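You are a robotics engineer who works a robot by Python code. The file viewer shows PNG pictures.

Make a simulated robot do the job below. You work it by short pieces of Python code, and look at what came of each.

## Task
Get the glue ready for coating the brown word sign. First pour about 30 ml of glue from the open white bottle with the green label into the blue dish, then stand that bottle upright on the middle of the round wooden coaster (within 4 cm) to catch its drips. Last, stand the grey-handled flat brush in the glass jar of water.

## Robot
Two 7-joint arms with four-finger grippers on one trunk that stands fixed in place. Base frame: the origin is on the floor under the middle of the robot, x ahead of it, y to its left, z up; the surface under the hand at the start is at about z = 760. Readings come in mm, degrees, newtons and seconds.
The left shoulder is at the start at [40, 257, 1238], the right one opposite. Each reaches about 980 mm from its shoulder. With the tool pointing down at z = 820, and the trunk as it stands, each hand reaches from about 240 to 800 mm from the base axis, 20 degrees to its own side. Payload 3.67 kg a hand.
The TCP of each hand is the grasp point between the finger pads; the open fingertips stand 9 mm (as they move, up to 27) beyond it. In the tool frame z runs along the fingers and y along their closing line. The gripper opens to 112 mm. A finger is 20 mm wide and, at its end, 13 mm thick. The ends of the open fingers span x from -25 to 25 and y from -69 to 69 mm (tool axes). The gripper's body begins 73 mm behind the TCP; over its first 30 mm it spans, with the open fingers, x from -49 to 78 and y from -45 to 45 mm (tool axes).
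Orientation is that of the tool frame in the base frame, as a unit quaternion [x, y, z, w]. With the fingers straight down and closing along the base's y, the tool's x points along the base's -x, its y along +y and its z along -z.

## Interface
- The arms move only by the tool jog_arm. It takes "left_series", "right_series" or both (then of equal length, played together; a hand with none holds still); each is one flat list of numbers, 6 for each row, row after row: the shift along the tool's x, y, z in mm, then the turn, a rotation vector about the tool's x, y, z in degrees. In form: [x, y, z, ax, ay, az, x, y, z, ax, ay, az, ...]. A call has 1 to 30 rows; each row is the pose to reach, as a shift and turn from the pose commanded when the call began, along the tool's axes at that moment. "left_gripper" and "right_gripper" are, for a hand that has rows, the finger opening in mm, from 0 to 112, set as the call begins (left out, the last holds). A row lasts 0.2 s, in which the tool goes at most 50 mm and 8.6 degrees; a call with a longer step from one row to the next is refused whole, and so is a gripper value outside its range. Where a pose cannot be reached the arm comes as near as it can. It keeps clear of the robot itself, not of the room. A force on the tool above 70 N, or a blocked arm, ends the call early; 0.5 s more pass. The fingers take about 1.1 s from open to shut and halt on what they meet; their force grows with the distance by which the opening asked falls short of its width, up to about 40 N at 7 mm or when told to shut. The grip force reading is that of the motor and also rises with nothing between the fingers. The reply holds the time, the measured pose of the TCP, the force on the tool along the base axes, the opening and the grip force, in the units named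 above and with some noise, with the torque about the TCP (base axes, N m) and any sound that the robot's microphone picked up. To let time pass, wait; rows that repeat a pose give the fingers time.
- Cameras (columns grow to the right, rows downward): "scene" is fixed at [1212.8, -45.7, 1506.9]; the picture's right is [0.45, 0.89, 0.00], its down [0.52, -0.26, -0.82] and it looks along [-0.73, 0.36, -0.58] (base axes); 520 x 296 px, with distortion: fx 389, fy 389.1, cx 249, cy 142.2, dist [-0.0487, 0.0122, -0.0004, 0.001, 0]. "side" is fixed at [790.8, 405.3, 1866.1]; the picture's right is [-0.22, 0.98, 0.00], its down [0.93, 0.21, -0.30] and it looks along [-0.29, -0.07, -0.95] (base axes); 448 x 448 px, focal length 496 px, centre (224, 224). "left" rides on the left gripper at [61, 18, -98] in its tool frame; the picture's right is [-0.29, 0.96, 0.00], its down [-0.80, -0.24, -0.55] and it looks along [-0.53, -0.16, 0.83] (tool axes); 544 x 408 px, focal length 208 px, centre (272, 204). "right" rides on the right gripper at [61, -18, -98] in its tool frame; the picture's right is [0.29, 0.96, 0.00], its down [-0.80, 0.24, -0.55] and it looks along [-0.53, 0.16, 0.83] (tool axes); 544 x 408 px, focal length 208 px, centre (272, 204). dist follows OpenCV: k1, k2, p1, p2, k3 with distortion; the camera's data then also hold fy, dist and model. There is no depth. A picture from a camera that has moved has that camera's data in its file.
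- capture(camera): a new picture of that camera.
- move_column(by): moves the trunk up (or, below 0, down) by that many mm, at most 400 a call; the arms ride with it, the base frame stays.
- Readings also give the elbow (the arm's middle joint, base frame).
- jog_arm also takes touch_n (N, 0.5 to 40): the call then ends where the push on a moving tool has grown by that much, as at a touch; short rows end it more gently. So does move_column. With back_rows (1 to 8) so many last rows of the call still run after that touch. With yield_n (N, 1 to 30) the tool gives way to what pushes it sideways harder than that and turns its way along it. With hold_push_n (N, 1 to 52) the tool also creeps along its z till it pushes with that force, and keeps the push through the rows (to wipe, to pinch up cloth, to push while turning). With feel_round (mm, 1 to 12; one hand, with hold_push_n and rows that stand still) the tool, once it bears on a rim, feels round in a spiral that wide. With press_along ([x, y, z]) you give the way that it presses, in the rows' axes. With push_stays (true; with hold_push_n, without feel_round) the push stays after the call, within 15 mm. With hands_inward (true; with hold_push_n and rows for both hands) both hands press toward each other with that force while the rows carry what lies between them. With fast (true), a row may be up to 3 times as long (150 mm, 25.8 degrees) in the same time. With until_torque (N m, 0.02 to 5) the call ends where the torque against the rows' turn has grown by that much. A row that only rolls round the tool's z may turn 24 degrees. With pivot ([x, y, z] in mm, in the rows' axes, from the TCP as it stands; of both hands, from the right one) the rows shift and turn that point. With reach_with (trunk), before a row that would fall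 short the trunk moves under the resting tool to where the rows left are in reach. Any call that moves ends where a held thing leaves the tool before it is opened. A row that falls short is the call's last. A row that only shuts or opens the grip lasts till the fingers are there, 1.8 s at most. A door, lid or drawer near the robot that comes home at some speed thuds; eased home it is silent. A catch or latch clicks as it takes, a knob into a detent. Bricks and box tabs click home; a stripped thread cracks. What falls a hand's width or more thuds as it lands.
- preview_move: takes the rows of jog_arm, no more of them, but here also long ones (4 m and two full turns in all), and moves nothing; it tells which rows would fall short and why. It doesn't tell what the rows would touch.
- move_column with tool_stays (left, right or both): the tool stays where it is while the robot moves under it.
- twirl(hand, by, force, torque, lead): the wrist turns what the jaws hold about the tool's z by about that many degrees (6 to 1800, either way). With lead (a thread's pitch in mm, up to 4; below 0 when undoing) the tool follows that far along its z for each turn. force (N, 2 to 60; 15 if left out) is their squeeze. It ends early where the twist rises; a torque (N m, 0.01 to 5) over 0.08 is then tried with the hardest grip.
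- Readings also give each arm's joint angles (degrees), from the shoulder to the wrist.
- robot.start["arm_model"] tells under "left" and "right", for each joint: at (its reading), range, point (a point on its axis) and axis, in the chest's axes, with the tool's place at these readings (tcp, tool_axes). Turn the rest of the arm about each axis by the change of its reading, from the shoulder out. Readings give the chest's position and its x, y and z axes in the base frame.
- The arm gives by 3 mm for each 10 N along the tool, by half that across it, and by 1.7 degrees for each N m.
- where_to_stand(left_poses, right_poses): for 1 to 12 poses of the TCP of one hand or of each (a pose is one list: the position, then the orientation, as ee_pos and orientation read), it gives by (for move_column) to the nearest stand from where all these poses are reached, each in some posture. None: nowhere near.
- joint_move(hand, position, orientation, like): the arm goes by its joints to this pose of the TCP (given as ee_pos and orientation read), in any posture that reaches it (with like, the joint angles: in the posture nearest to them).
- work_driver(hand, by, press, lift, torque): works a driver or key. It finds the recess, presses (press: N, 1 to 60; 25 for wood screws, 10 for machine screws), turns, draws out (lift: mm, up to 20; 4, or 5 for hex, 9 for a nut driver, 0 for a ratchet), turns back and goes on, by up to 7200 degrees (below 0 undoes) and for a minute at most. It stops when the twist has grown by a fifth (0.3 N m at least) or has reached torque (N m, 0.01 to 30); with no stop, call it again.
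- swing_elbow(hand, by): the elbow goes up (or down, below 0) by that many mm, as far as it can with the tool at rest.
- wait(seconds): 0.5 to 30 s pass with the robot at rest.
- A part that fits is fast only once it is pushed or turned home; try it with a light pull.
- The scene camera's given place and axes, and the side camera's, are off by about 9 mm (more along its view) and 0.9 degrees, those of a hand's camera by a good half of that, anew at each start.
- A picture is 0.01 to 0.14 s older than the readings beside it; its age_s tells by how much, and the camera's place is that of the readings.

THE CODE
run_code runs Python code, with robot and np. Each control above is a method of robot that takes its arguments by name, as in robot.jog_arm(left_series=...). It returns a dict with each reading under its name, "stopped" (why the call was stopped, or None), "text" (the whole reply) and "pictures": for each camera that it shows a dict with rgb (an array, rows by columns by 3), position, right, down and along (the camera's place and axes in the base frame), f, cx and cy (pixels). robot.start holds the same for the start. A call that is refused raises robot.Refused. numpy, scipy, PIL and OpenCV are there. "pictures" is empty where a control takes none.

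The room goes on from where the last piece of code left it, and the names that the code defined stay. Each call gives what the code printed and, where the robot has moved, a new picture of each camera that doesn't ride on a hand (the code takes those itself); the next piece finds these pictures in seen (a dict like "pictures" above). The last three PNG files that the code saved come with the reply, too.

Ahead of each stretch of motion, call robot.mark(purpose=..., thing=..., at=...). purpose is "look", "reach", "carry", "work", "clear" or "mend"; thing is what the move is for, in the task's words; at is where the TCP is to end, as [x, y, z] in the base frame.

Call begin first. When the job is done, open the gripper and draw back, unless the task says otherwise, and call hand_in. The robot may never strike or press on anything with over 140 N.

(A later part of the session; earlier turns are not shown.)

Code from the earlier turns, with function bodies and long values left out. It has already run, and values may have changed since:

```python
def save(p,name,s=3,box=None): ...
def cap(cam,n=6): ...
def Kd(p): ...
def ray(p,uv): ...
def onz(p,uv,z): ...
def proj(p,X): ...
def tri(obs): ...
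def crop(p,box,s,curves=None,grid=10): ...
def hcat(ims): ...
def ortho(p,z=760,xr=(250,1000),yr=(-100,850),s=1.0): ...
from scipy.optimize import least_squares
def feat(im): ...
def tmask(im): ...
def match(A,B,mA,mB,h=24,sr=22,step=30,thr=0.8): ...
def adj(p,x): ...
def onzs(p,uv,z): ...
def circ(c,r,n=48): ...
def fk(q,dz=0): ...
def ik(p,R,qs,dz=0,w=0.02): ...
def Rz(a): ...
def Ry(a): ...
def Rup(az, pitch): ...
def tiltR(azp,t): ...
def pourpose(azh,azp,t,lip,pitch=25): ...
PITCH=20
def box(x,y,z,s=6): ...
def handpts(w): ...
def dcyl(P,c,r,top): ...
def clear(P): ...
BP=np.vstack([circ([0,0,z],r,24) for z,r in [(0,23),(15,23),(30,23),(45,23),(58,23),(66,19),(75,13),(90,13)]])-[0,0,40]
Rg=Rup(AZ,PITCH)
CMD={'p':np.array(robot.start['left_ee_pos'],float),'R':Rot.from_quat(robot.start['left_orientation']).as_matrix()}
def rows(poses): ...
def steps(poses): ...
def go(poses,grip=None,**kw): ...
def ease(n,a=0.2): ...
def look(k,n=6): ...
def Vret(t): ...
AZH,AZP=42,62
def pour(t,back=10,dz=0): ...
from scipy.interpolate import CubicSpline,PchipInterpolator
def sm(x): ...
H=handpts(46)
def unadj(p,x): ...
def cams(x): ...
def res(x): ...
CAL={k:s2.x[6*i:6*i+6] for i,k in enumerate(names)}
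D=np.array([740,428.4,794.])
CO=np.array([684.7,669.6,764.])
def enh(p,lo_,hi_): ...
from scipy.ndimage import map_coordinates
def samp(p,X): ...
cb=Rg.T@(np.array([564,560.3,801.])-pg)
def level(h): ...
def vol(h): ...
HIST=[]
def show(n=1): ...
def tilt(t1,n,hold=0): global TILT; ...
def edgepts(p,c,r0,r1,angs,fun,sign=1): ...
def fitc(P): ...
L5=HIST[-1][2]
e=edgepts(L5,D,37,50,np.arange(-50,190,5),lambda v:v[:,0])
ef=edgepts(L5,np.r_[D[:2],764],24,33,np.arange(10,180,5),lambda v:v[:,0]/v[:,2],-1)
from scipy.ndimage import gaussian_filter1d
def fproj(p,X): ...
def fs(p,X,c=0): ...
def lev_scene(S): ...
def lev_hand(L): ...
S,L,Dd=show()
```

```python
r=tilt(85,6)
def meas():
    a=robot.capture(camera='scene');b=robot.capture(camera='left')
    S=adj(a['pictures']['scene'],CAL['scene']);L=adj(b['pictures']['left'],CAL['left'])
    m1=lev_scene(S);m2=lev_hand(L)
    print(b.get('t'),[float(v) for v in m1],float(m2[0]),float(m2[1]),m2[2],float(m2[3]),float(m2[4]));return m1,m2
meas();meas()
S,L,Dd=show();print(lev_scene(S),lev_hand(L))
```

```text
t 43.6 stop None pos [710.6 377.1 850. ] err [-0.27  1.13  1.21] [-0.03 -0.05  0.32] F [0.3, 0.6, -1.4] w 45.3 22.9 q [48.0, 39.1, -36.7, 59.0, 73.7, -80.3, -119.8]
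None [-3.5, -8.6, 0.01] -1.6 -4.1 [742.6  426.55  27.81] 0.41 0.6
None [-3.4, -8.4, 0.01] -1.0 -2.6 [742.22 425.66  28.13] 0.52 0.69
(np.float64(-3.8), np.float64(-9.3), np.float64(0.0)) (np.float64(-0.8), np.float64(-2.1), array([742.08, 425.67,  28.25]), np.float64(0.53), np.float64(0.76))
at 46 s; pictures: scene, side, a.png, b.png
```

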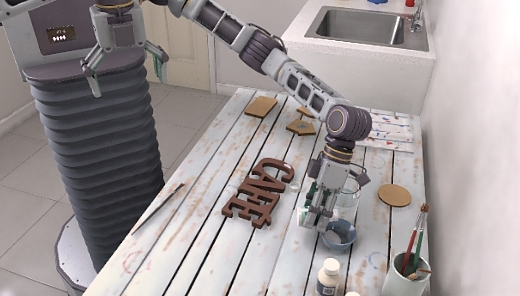

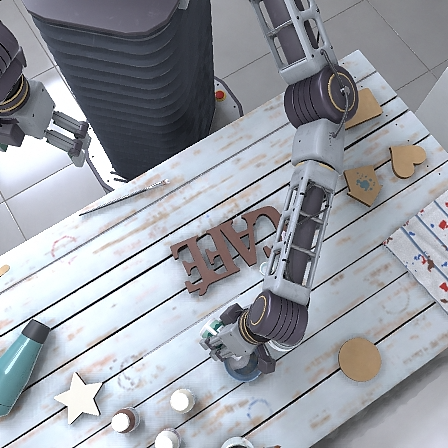

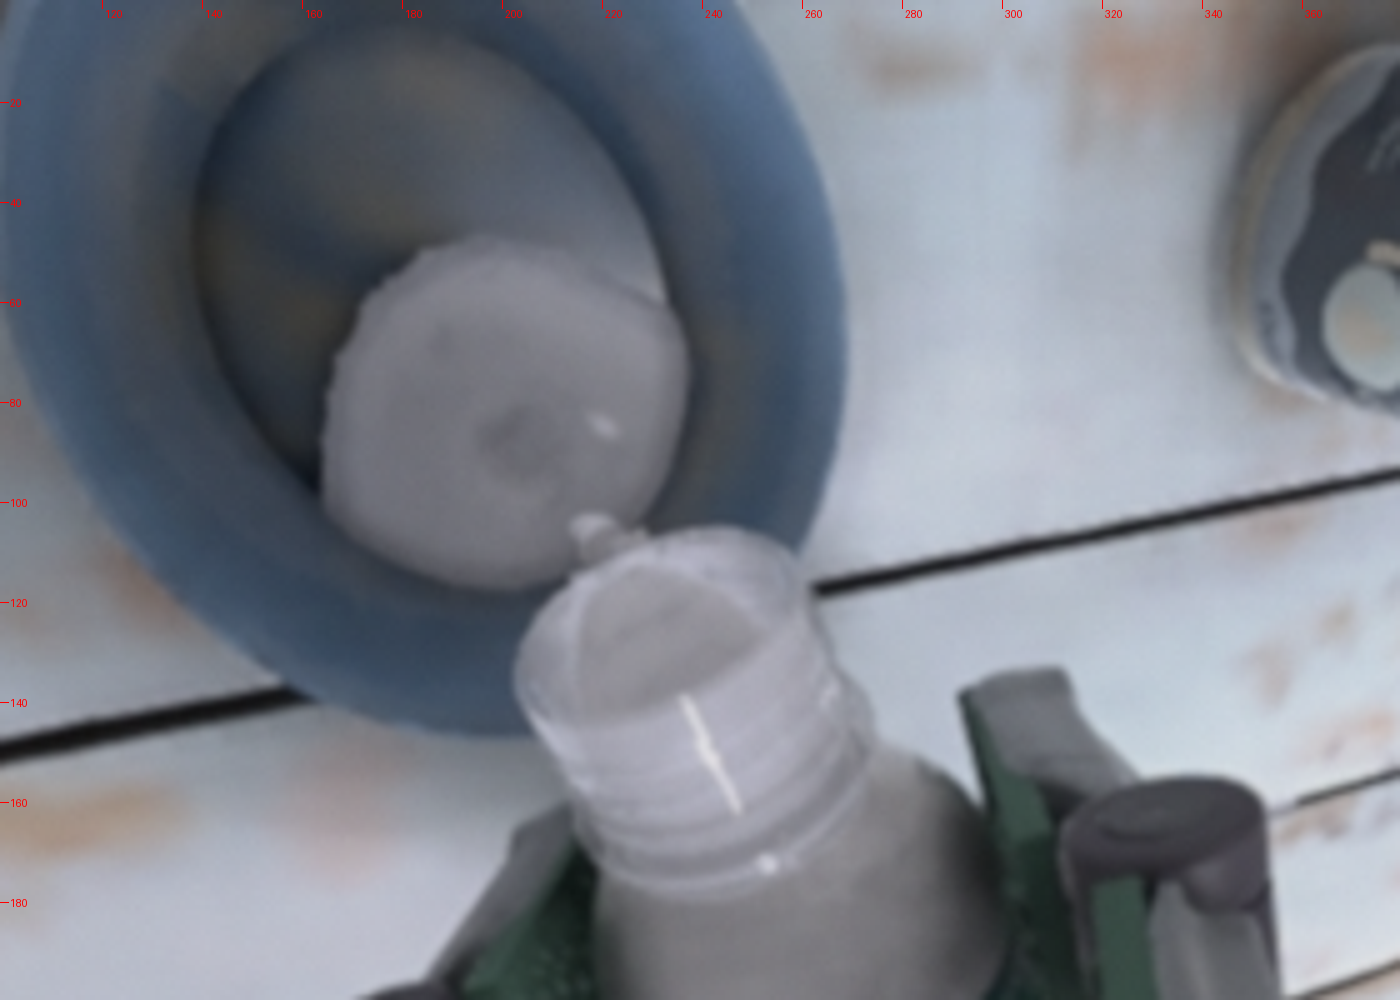

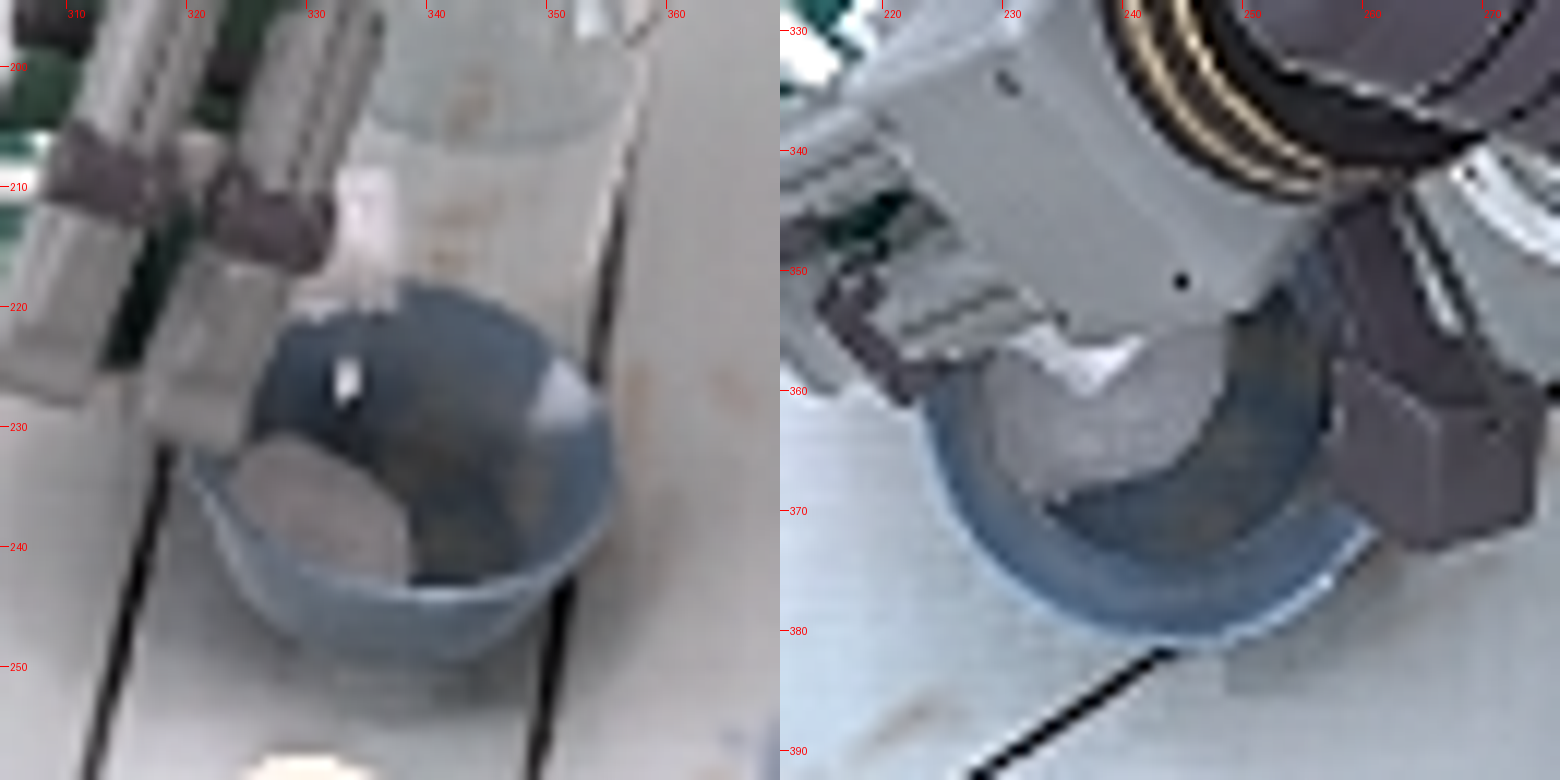

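```python
ps=[pour(85+5*s_,back=10-8*s_,dz=-2*s_) for s_ in ease(6,.3)];r=go(ps);TILT=90
def tilt(t1,n,hold=0):
    global TILT
    ps=[pour(TILT+(t1-TILT)*s_,2,-2) for s_ in ease(n,.3)]
    r=go(ps+[ps[-1]]*hold);TILT=t1
    return r
def show(n=1):
    S=look('scene',n);L=look('left',n);Dd=look('side',n);HIST.append((TILT,S,L,Dd))
    crop(L,(60,0,340,200),5,None,20).save('a.png')
    hcat([crop(S,(305,195,370,260),12,[level(10.1)]),crop(Dd,(212,328,277,393),12,[level(10.1)])]).save('b.png')
    return S,L,Dd
meas();meas();meas()
S,L,Dd=show();print(lev_scene(S),lev_hand(L))
```

```text
t 51.2 stop None pos [715.2 385.2 852.4] err [-0.07  0.96  2.64] [ 0.15 -0.1   0.06] F [1.2, 0.4, -0.9] w 45.3 22.8 q [50.6, 37.0, -35.6, 51.5, 76.5, -82.9, -124.0]
None [-2.9, -7.2, 0.32] 8.3 24.0 [738.08 420.97  33.63] 0.49 1.99
None [3.2, 8.6, 0.57] 7.2 20.5 [738.99 422.25  32.96] 0.33 1.84
None [5.7, 15.9, 0.85] 6.8 19.2 [739.61 422.92  32.7 ] 0.67 1.89
(np.float64(6.2), np.float64(17.4), np.float64(0.8)) (np.float64(7.6), np.float64(21.8), array([739.93, 422.45,  33.21]), np.float64(0.39), np.float64(1.57))
at 54 s; pictures: scene, side, a.png, b.png
```

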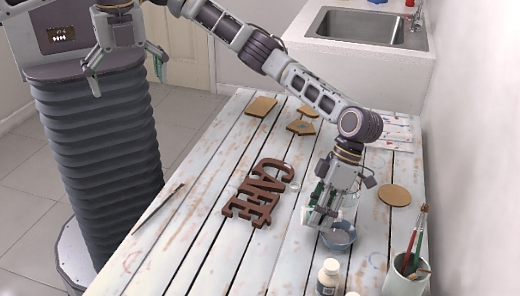

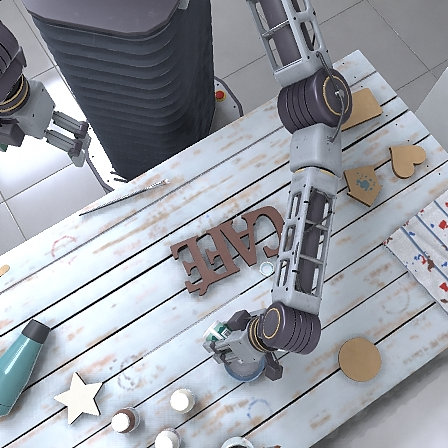

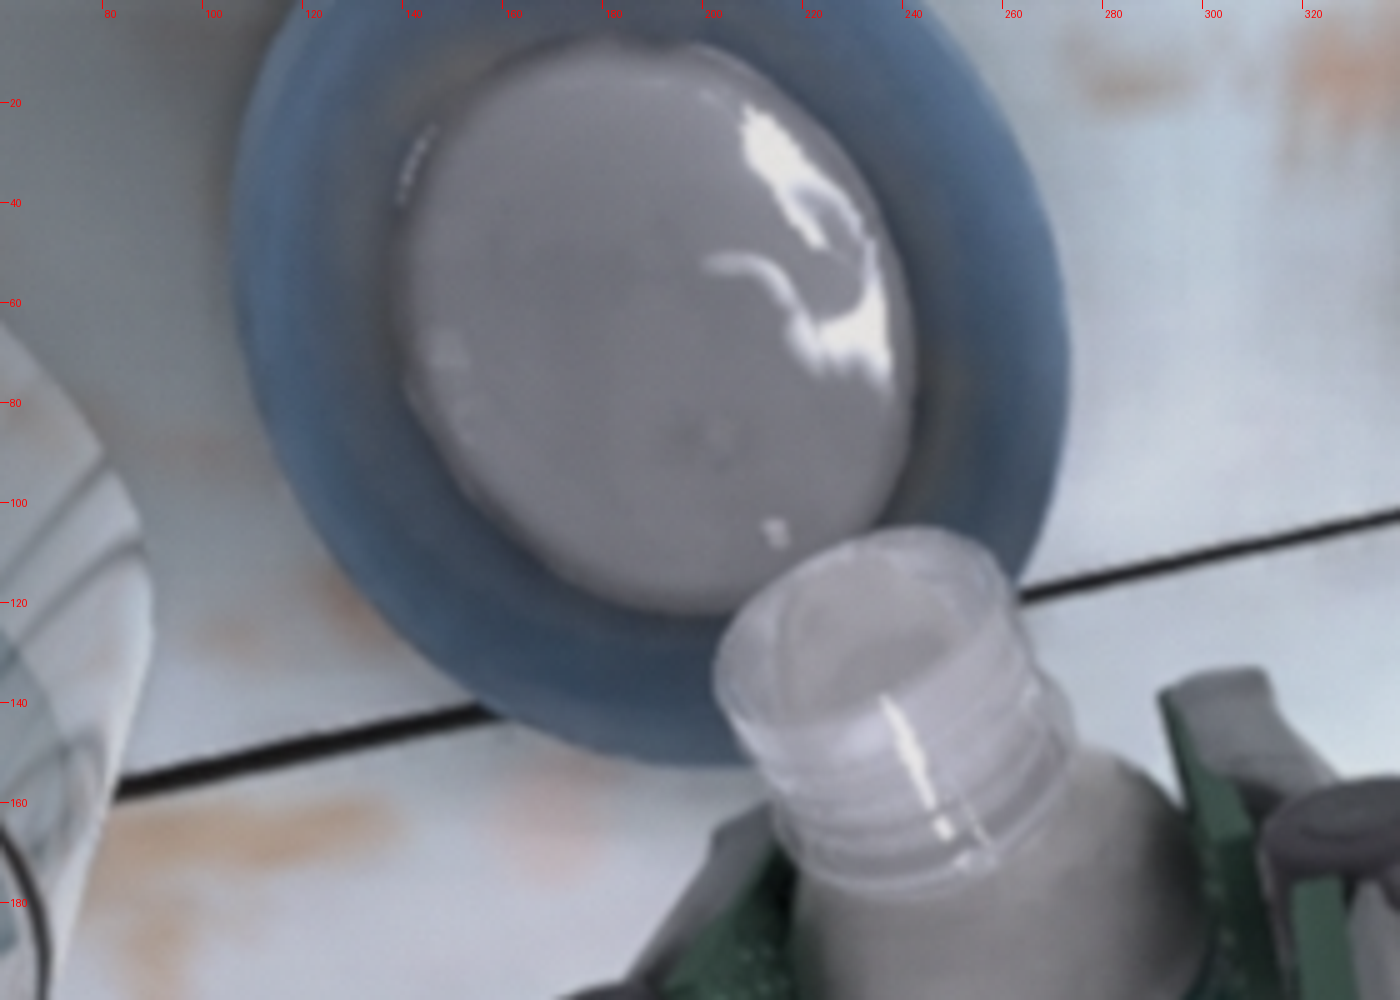

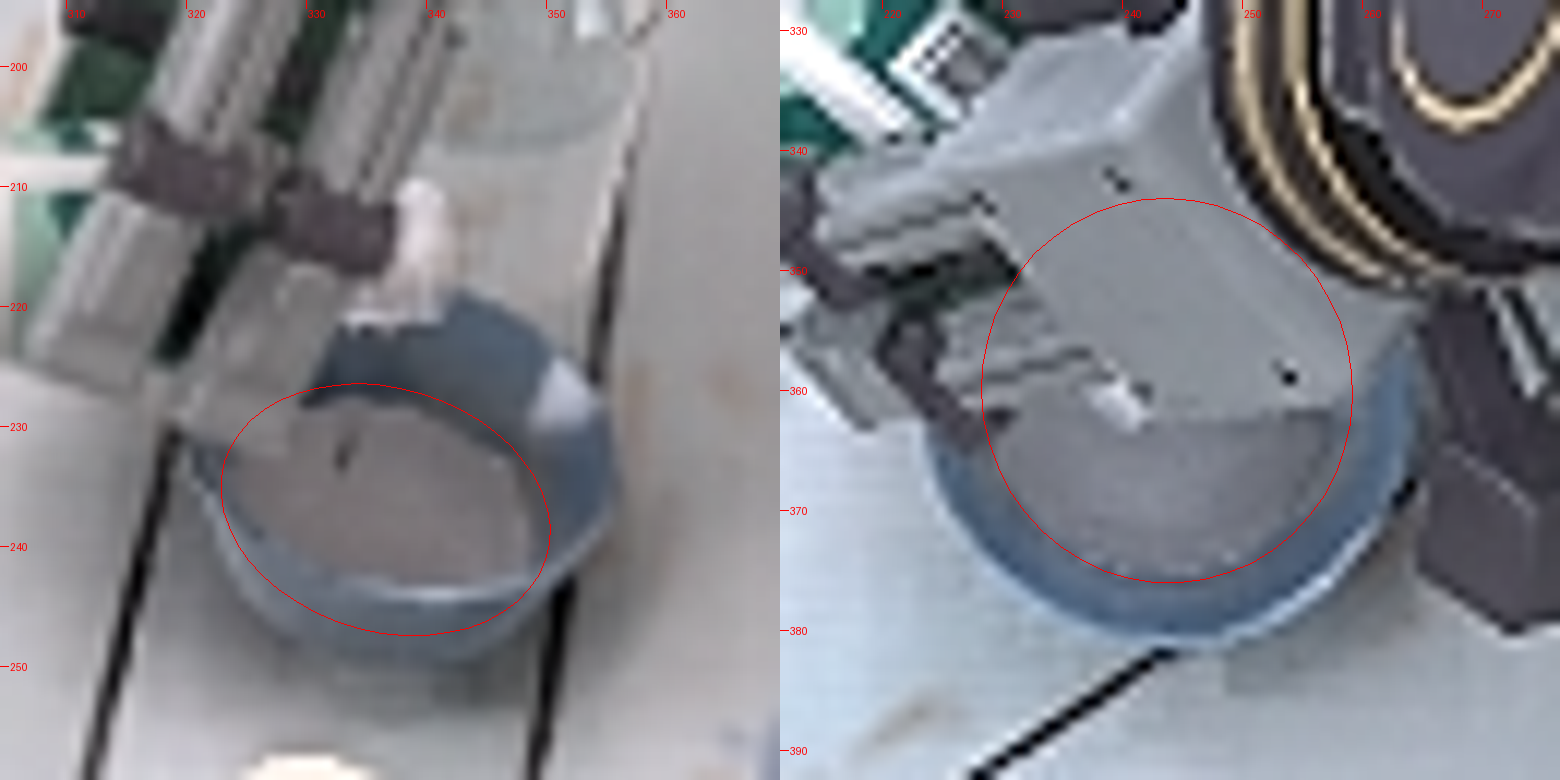

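```python
m1,m2=meas()
if m1[1]<25: r=tilt(93,4)
meas();meas();meas()
S,L,Dd=show();print(lev_scene(S),lev_hand(L))
```

```text
None [9.9, 29.2, 0.85] 6.5 18.4 [737.7  424.48  32.52] 0.3 2.73
None [10.4, 30.9, 1.03] 6.8 19.3 [737.98 424.17  32.7 ] 0.6 2.54
None [9.3, 27.2, 0.85] 8.4 24.2 [737.93 423.6   33.67] 0.62 2.11
None [10.3, 30.6, 0.91] 8.6 24.8 [737.96 423.15  33.79] 0.72 2.72
(np.float64(10.4), np.float64(30.9), np.float64(0.76)) (np.float64(8.0), np.float64(23.2), array([737.66, 423.86,  33.47]), np.float64(0.28), np.float64(2.18))
at 61 s; pictures: a.png, b.png
```

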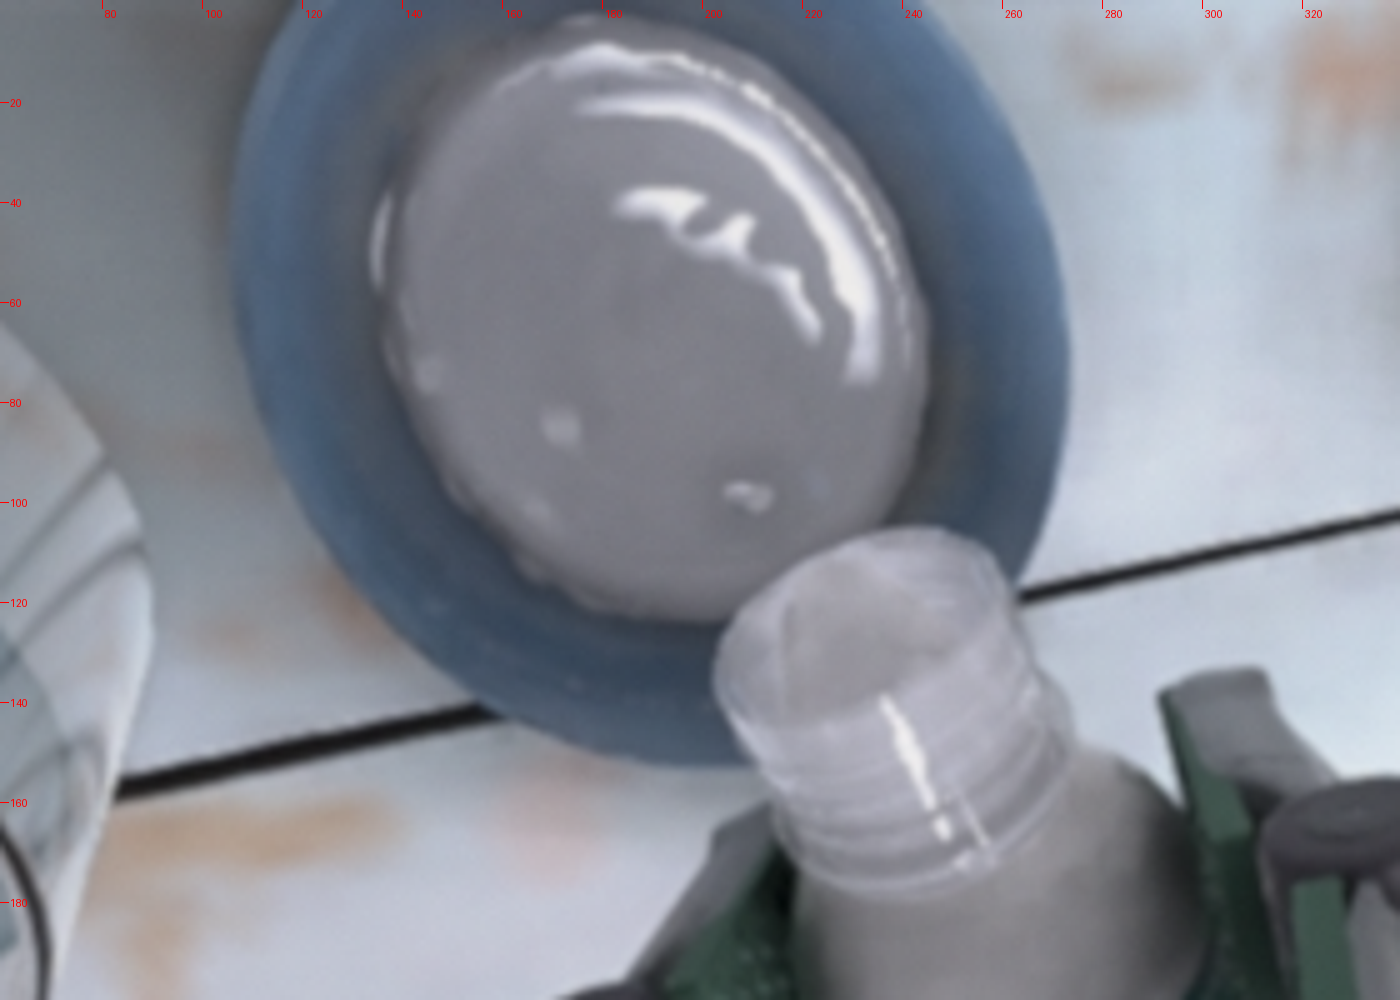

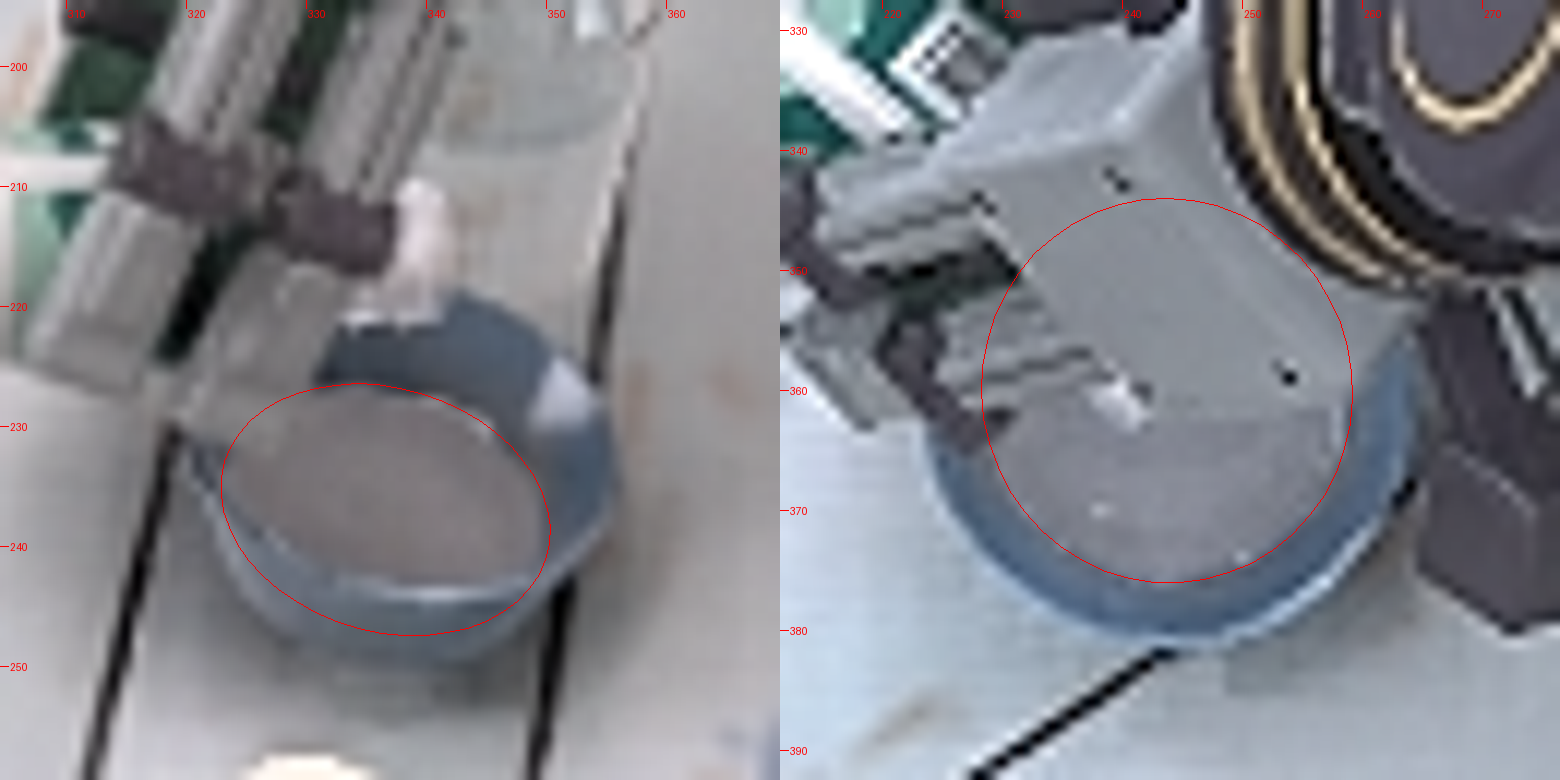

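```python
ps=[pour(90-34*s_,back=2,dz=-2+5*s_) for s_ in ease(9,.25)];r=go(ps);TILT=56
meas();meas()
S,L,Dd=show();print(lev_scene(S),lev_hand(L))
```

```text
t 66.6 stop None pos [714.  382.8 843.2] err [-0.51 -0.    2.92] [-0.3   0.06 -0.07] F [-0.4, 0.8, -1.5] w 45.3 22.6 q [44.7, 45.4, -46.9, 78.0, 49.1, -70.0, -104.8]
None [11.3, 34.0, 1.2] 10.6 31.7 [741.54 428.86  34.76] 0.11 3.16
None [11.3, 34.0, 1.19] 10.6 31.6 [741.51 428.86  34.74] 0.09 3.28
(np.float64(11.3), np.float64(34.0), np.float64(1.2)) (np.float64(10.7), np.float64(31.8), array([741.5 , 428.83,  34.77]), np.float64(0.13), np.float64(3.31))
at 69 s; pictures: scene, side, a.png, b.png
```

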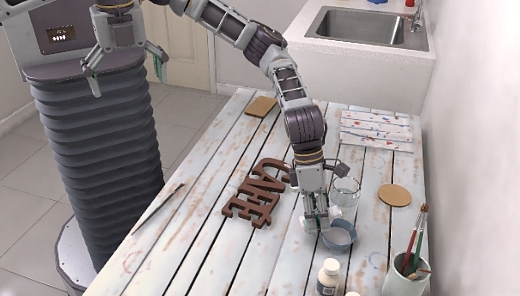

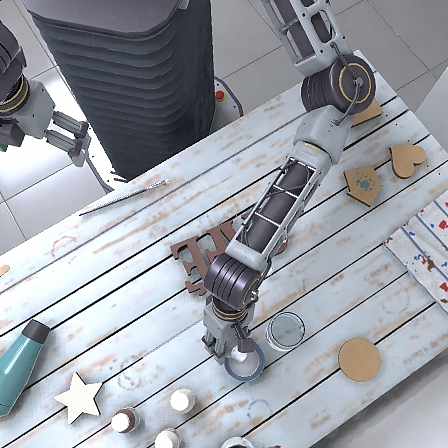

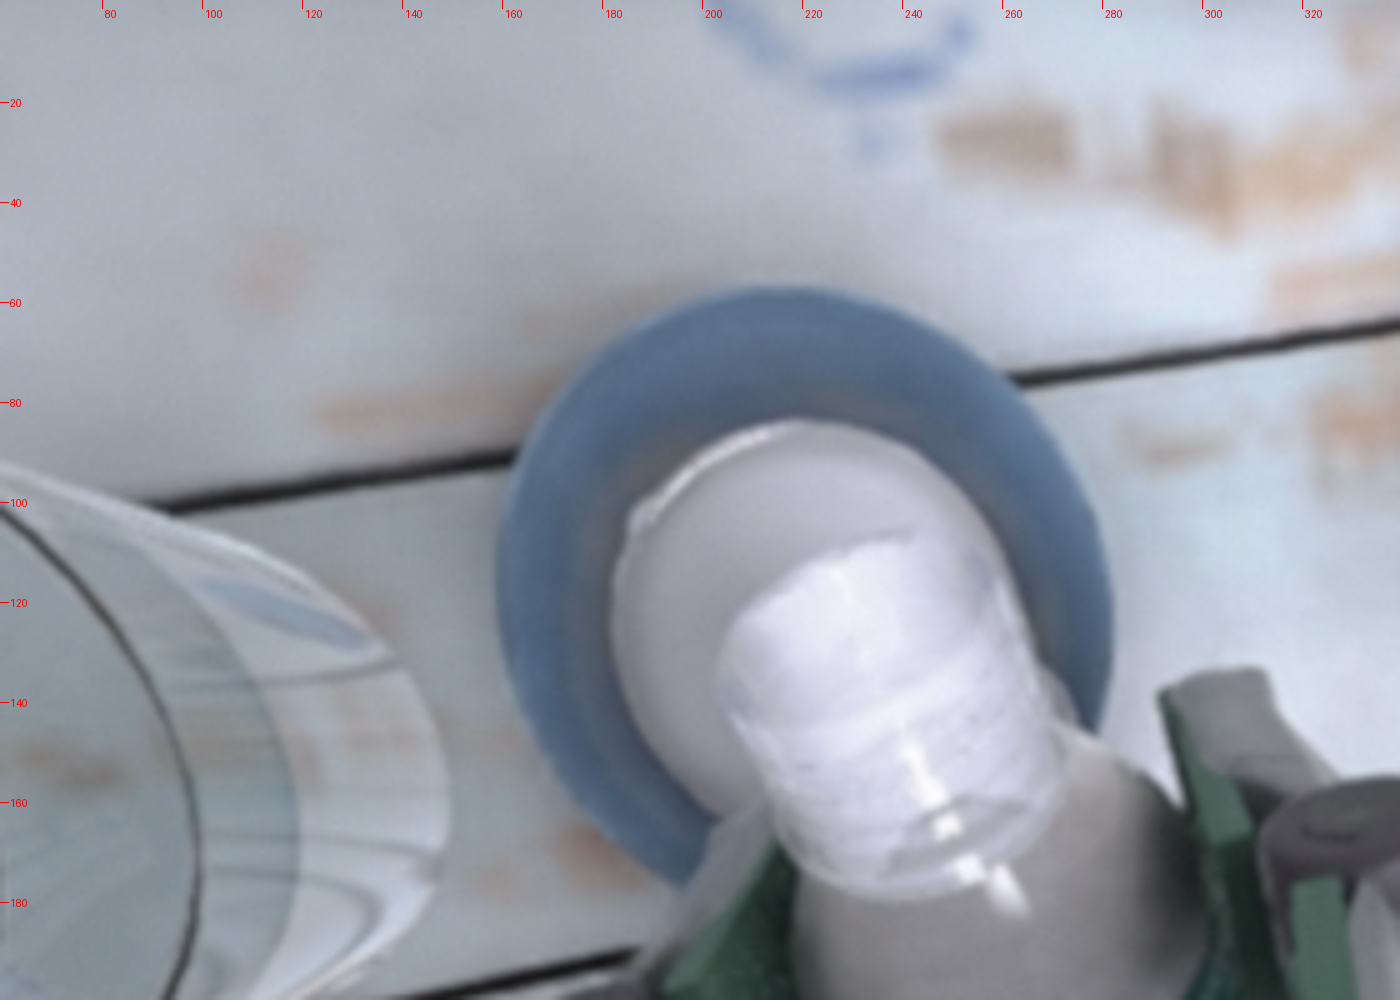

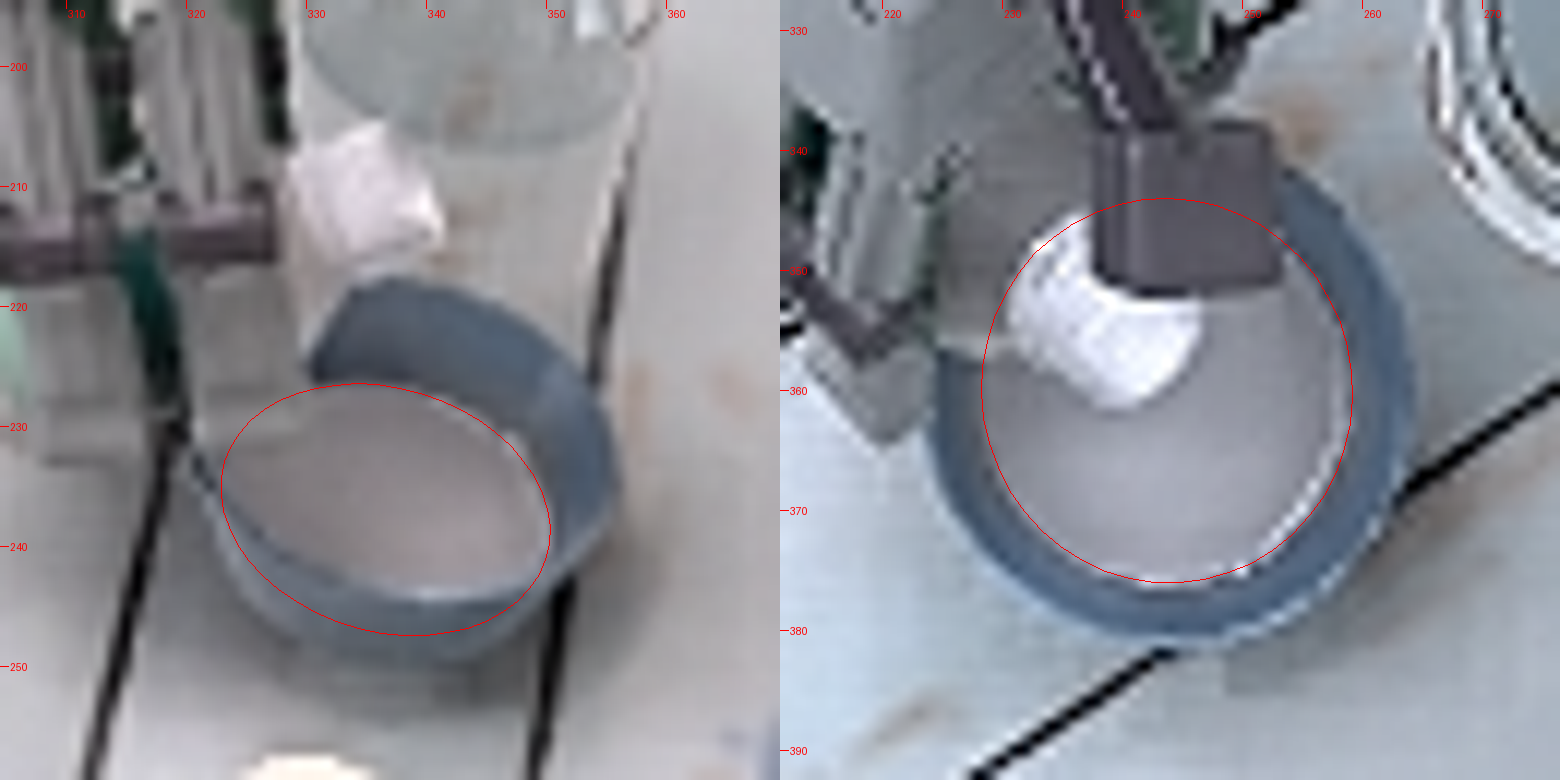

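```python
Rc=Rup(25,PITCH);pc=np.r_[CO[:2],801+4.5]-Rc@cb
c0=CMD['p']+CMD['R']@cb
Wc=np.array([c0,[729,408,885],[738,445,922],[738,520,925],[712,615,905],[688,664,855],np.r_[CO[:2],817]])
u=np.r_[0,np.cumsum(np.linalg.norm(np.diff(Wc,axis=0),axis=1))];u/=u[-1];sp=PchipInterpolator(u,Wc)
N=27;path=[]
for i,s_ in enumerate(ease(N,.3)):
    tt=(i+1)/N
    R=tiltR(AZP,56*(1-sm(tt/.42)))@Rup(AZH+(25-AZH)*sm((s_-.15)/.65),PITCH)
    path.append((sp(s_)-R@cb,R))
BT=cb+BP@Rg
print(steps(path))
cl=np.array([np.r_[clear(p+H@R.T),clear(p+BT@R.T)] for p,R in path]);print(cl.min(0),cl.argmin(0))
lipT=cb+Rup(AZH,PITCH).T@Rz(AZP)@[12,0,49]
print([np.round(p+R@lipT-D) for p,R in path[:12]])
pv=robot.preview_move(left_series=rows(path))['text'];print(pv)
if cl.min()>4 and pv.startswith('every'):
    robot.mark(purpose='carry',thing='glue bottle to the middle of the round wooden coaster',at=[float(v) for v in pc])
    r=go(path)
    L=look('left',1);S=look('scene',1);Dd=look('side',1)
    crop(L,(0,0,544,408),2.5,[circ(CO,45),circ(CO,23)],50).save('a.png')
    hcat([crop(S,(305,130,425,260),7,[level(10.1)]),crop(Dd,(212,290,392,400),6,[level(10.1)])]).save('b.png')
    print(lev_scene(S))
```

```text
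(np.float64(22.347018311360813), np.float64(7.381547797134837))
[24.64 11.72 69.59 23.67 41.09 30.29 14.39 93.47 17.   57.76] [17  0  0 26 25 11  0  3 26 25]
[array([-0., -1., 62.]), array([-0., -1., 68.]), array([ 0., -1., 78.]), array([ 1., -0., 91.]), array([  2.,   1., 107.]), array([  2.,   3., 123.]), array([  3.,   8., 141.]), array([  5.,  16., 161.]), array([  6.,  28., 175.]), array([  5.,  43., 178.]), array([  4.,  63., 179.]), array([  5.,  85., 180.])]
every row is in reach
t 78.7 stop None pos [679.  665.8 817. ] err [-0.84 -0.5   0.61] [-0.24  0.22  0.24] F [-0.3, 0.4, -0.2] w 45.3 22.9 q [31.4, 65.9, -59.4, 72.2, -27.4, -27.7, -64.0]
(np.float64(10.7), np.float64(31.9), np.float64(1.99))
at 79 s; pictures: scene, side, a.png, b.png
```

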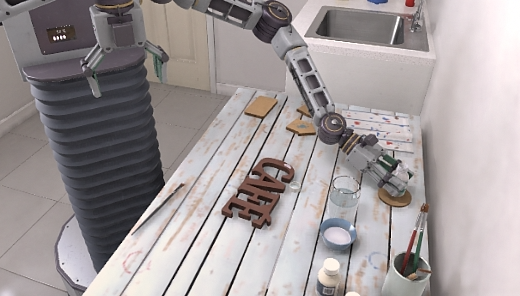

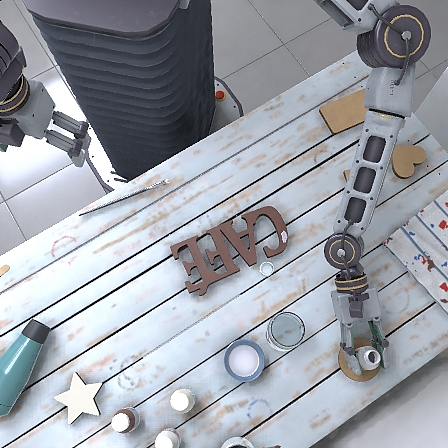

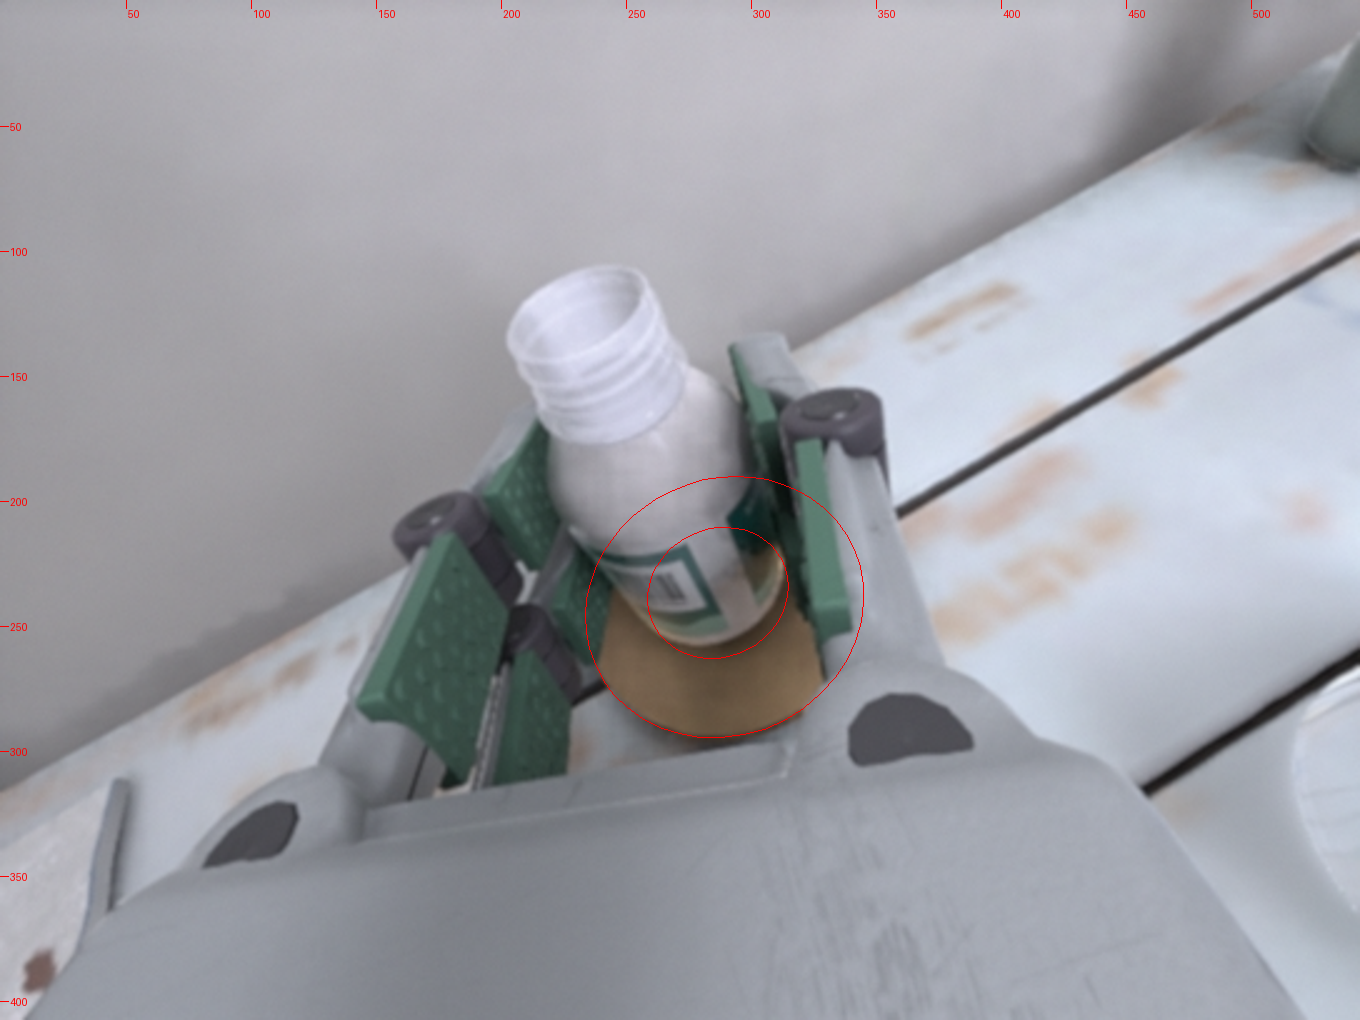

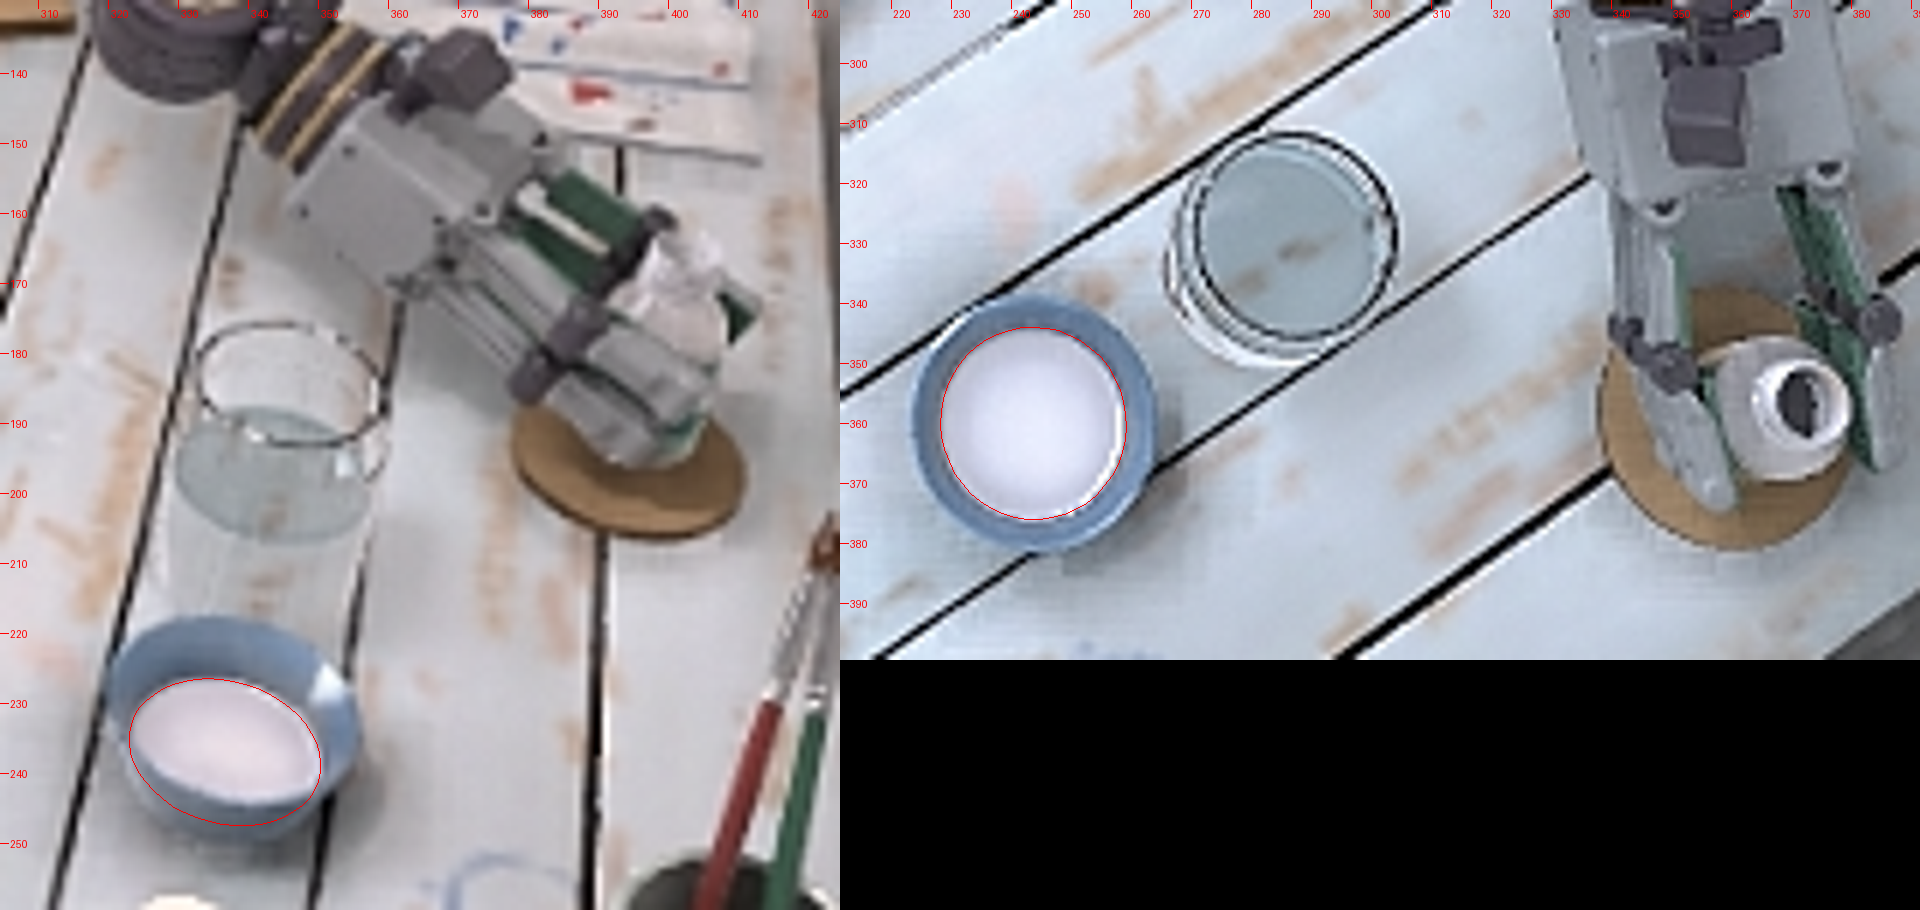

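```python
p0=CMD['p'].copy()
r=go([(p0-[0,0,d],Rc) for d in (3,6,8,9.5,11,12.2,13.4,14.6,15.8)],touch_n=2.5);print(r['text'])
```

```text
t 80.4 stop stopped in row 6 (left hand): the force on the tool changed by as much as was asked; the commanded pose now lies on the row's line, as far along as the tool got pos [678.3 665.6 808.2] err [-1.54 -0.7   7.61] [-0.18  0.24  0.15] F [-0.5, -0.3, 1.7] w 45.3 22.1 q [30.8, 64.7, -59.0, 70.6, -29.4, -27.4, -62.6]
t: 80.4
left_ee_pos: [678.3, 665.6, 808.2]
left_orientation: [0.801, 0.179, 0.558, -0.124]
left_force: [-0.5, -0.3, 1.7]
left_ft_torque: [0.08, 0.0, 0.05]
left_gripper_width: 45.3
left_grip_force: 22.1
left_joint angles: [30.8, 64.7, -59.0, 70.6, -29.4, -27.4, -62.6]
left_elbow: [145.4, 563.4, 1094.5]
right_ee_pos: [504.4, 51.6, 1168.4]
right_orientation: [0.0, 1.0, -0.001, 0.0]
right_force: [0.0, -0.3, -0.7]
right_ft_torque: [0.01, 0.02, 0.02]
right_gripper_width: 112.3
right_grip_force: 0.1
right_joint angles: [95.0, 15.0, -74.5, 91.2, -84.8, 106.6, -102.5]
right_elbow: [383.5, -317.4, 1278.0]
left joints allow a turn about the tool's z of: [130.0, -360.0]
trunk travel left (down, up): [-359.0, 154.0]
chest position: [5.1, 3.3, 1237.2]
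chest axes: [[1.0, 0.0001, -0.0045], [-0.0001, 1.0, -0.0024], [0.0045, 0.0024, 1.0]]
stopped in row 6 (left hand): the force on the tool changed by as much as was asked; the commanded pose now lies on the row's line, as far along as the tool got
at 81 s; pictures: scene, side
```

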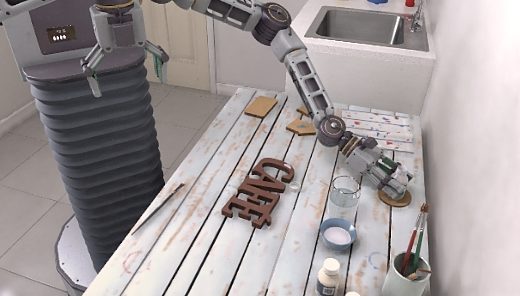

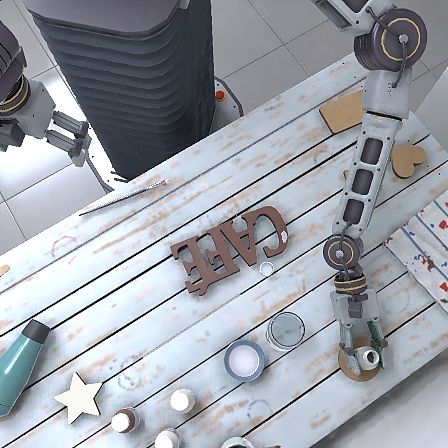

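```python
CMD['p']=np.r_[p0[:2],807.];CMD['R']=Rc
tail=np.array([502.65,-13.2,765]);tip=np.array([373.5,170.6,764.6]);ax=(tail-tip)/np.linalg.norm(tail-tip)
azb=np.degrees(np.arctan2(ax[1],ax[0]));SG=148;gb=tip+SG*ax;Rb=Rup(azb,90);print(azb,gb)
ps=CMD['p'].copy()
pa=ps-62*Rc[:,2]+[0,0,8]
path1=[(ps,Rc)]*3+[(ps+(pa-ps)*s_,Rc) for s_ in (.08,.28,.55,.82,1)]
Wb=np.array([pa,pa+[-40,-45,45],[520,430,925],[475,160,890],np.r_[gb[:2],835]])
u=np.r_[0,np.cumsum(np.linalg.norm(np.diff(Wb,axis=0),axis=1))];u/=u[-1];sp=PchipInterpolator(u,Wb)
N=24;path2=[]
for i,s_ in enumerate(ease(N,.2)):
    w=ease(N,.25)[i]
    path2.append((sp(s_),Rup(25+(azb-25)*w,20+70*w)))
H=handpts(72);qq=np.array(r['left_joint angles'])
for p,R in path2[::2]+path2[-1:]:
    qq,e=ik(p,R,qq);print(p,qq,round(e,1),clear(p+H@R.T),fk(qq)[2][3])
print(steps(path1+path2))
print(robot.preview_move(left_series=rows(path1[3:]+path2+[(np.r_[gb[:2],787],Rb)]))['text'])
```

```text
-54.90559325824389 [458.59  49.51 764.86]
[624.96 639.84 838.73] [ 26.22  75.04 -60.25  86.74 -26.25 -34.56 -60.79] 0.0 [ 39.22 135.87 293.63  45.91  92.57] [ 105.96  588.81 1140.21]
[608.67 624.1  858.48] [ 26.21  80.68 -60.9   93.69 -21.34 -33.06 -63.78] 0.0 [ 33.41 140.86 293.63  64.94 112.95] [  91.06  598.74 1169.72]
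[580.7  586.22 886.38] [ 26.33  89.01 -61.11 104.47 -11.59 -29.7  -71.42] 0.0 [ 30.06 143.04 287.22  91.61 155.93] [  68.76  607.39 1214.97]
[552.15 527.51 908.91] [ 23.86  95.8  -56.8  114.6    6.92 -25.62 -89.15] 0.0 [ 60.31 157.57 276.68 112.87 214.55] [  52.22  608.85 1253.89]
[528.63 461.47 923.06] [  18.52   98.95  -48.11  122.11   31.19  -26.14 -113.25] 0.0 [ 89.02 183.42 277.83 126.35 276.96] [  50.18  607.38 1275.02]
[512.25 395.91 924.24] [  18.5    95.21  -43.03  126.13   51.19  -34.5  -136.39] 0.0 [105.79 186.3  288.68 127.53 333.96] [  58.78  608.48 1255.76]
[499.74 328.08 918.94] [  23.07   84.79  -42.1   127.76   59.2   -50.1  -150.34] 0.0 [148.97 193.93 279.68 122.91 388.32] [  82.55  604.52 1199.01]
[489.33 259.24 909.5 ] [  30.31   71.25  -45.94  126.95   59.92  -66.98 -157.48] 0.0 [204.   222.16 285.14 114.8  444.58] [ 127.07  581.84 1133.61]
[479.77 191.85 896.96] [  37.49   57.73  -52.44  123.57   58.72  -80.98 -161.52] 0.0 [256.52 266.62 304.17 104.25 501.68] [ 182.56  540.04 1084.69]
[470.11 128.1  879.41] [  43.     45.17  -59.49  117.88   57.21  -90.94 -164.38] 0.0 [310.91 306.93 333.93  89.15 555.48] [ 234.02  486.19 1054.29]
[462.59  77.38 852.4 ] [  45.48   35.52  -65.31  111.3    54.99  -95.2  -166.32] 0.0 [358.14 339.91 367.63  64.16 595.35] [ 265.2   436.85 1035.83]
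[459.03  52.59 836.94] [  46.45   30.71  -68.13  107.26   53.99  -96.67 -167.6 ] 0.0 [382.65 358.31 386.24  49.8  615.3 ] [ 278.01  410.3  1028.73]
[458.59  49.51 835.  ] [  46.57   30.11  -68.48  106.72   53.87  -96.83 -167.78] 0.0 [385.77 360.72 388.37  48.   617.8 ] [ 279.5   406.9  1027.96]
(np.float64(36.05664170938551), np.float64(5.9010493415917304))
every row is in reach
at 81 s; pictures: scene, side
```

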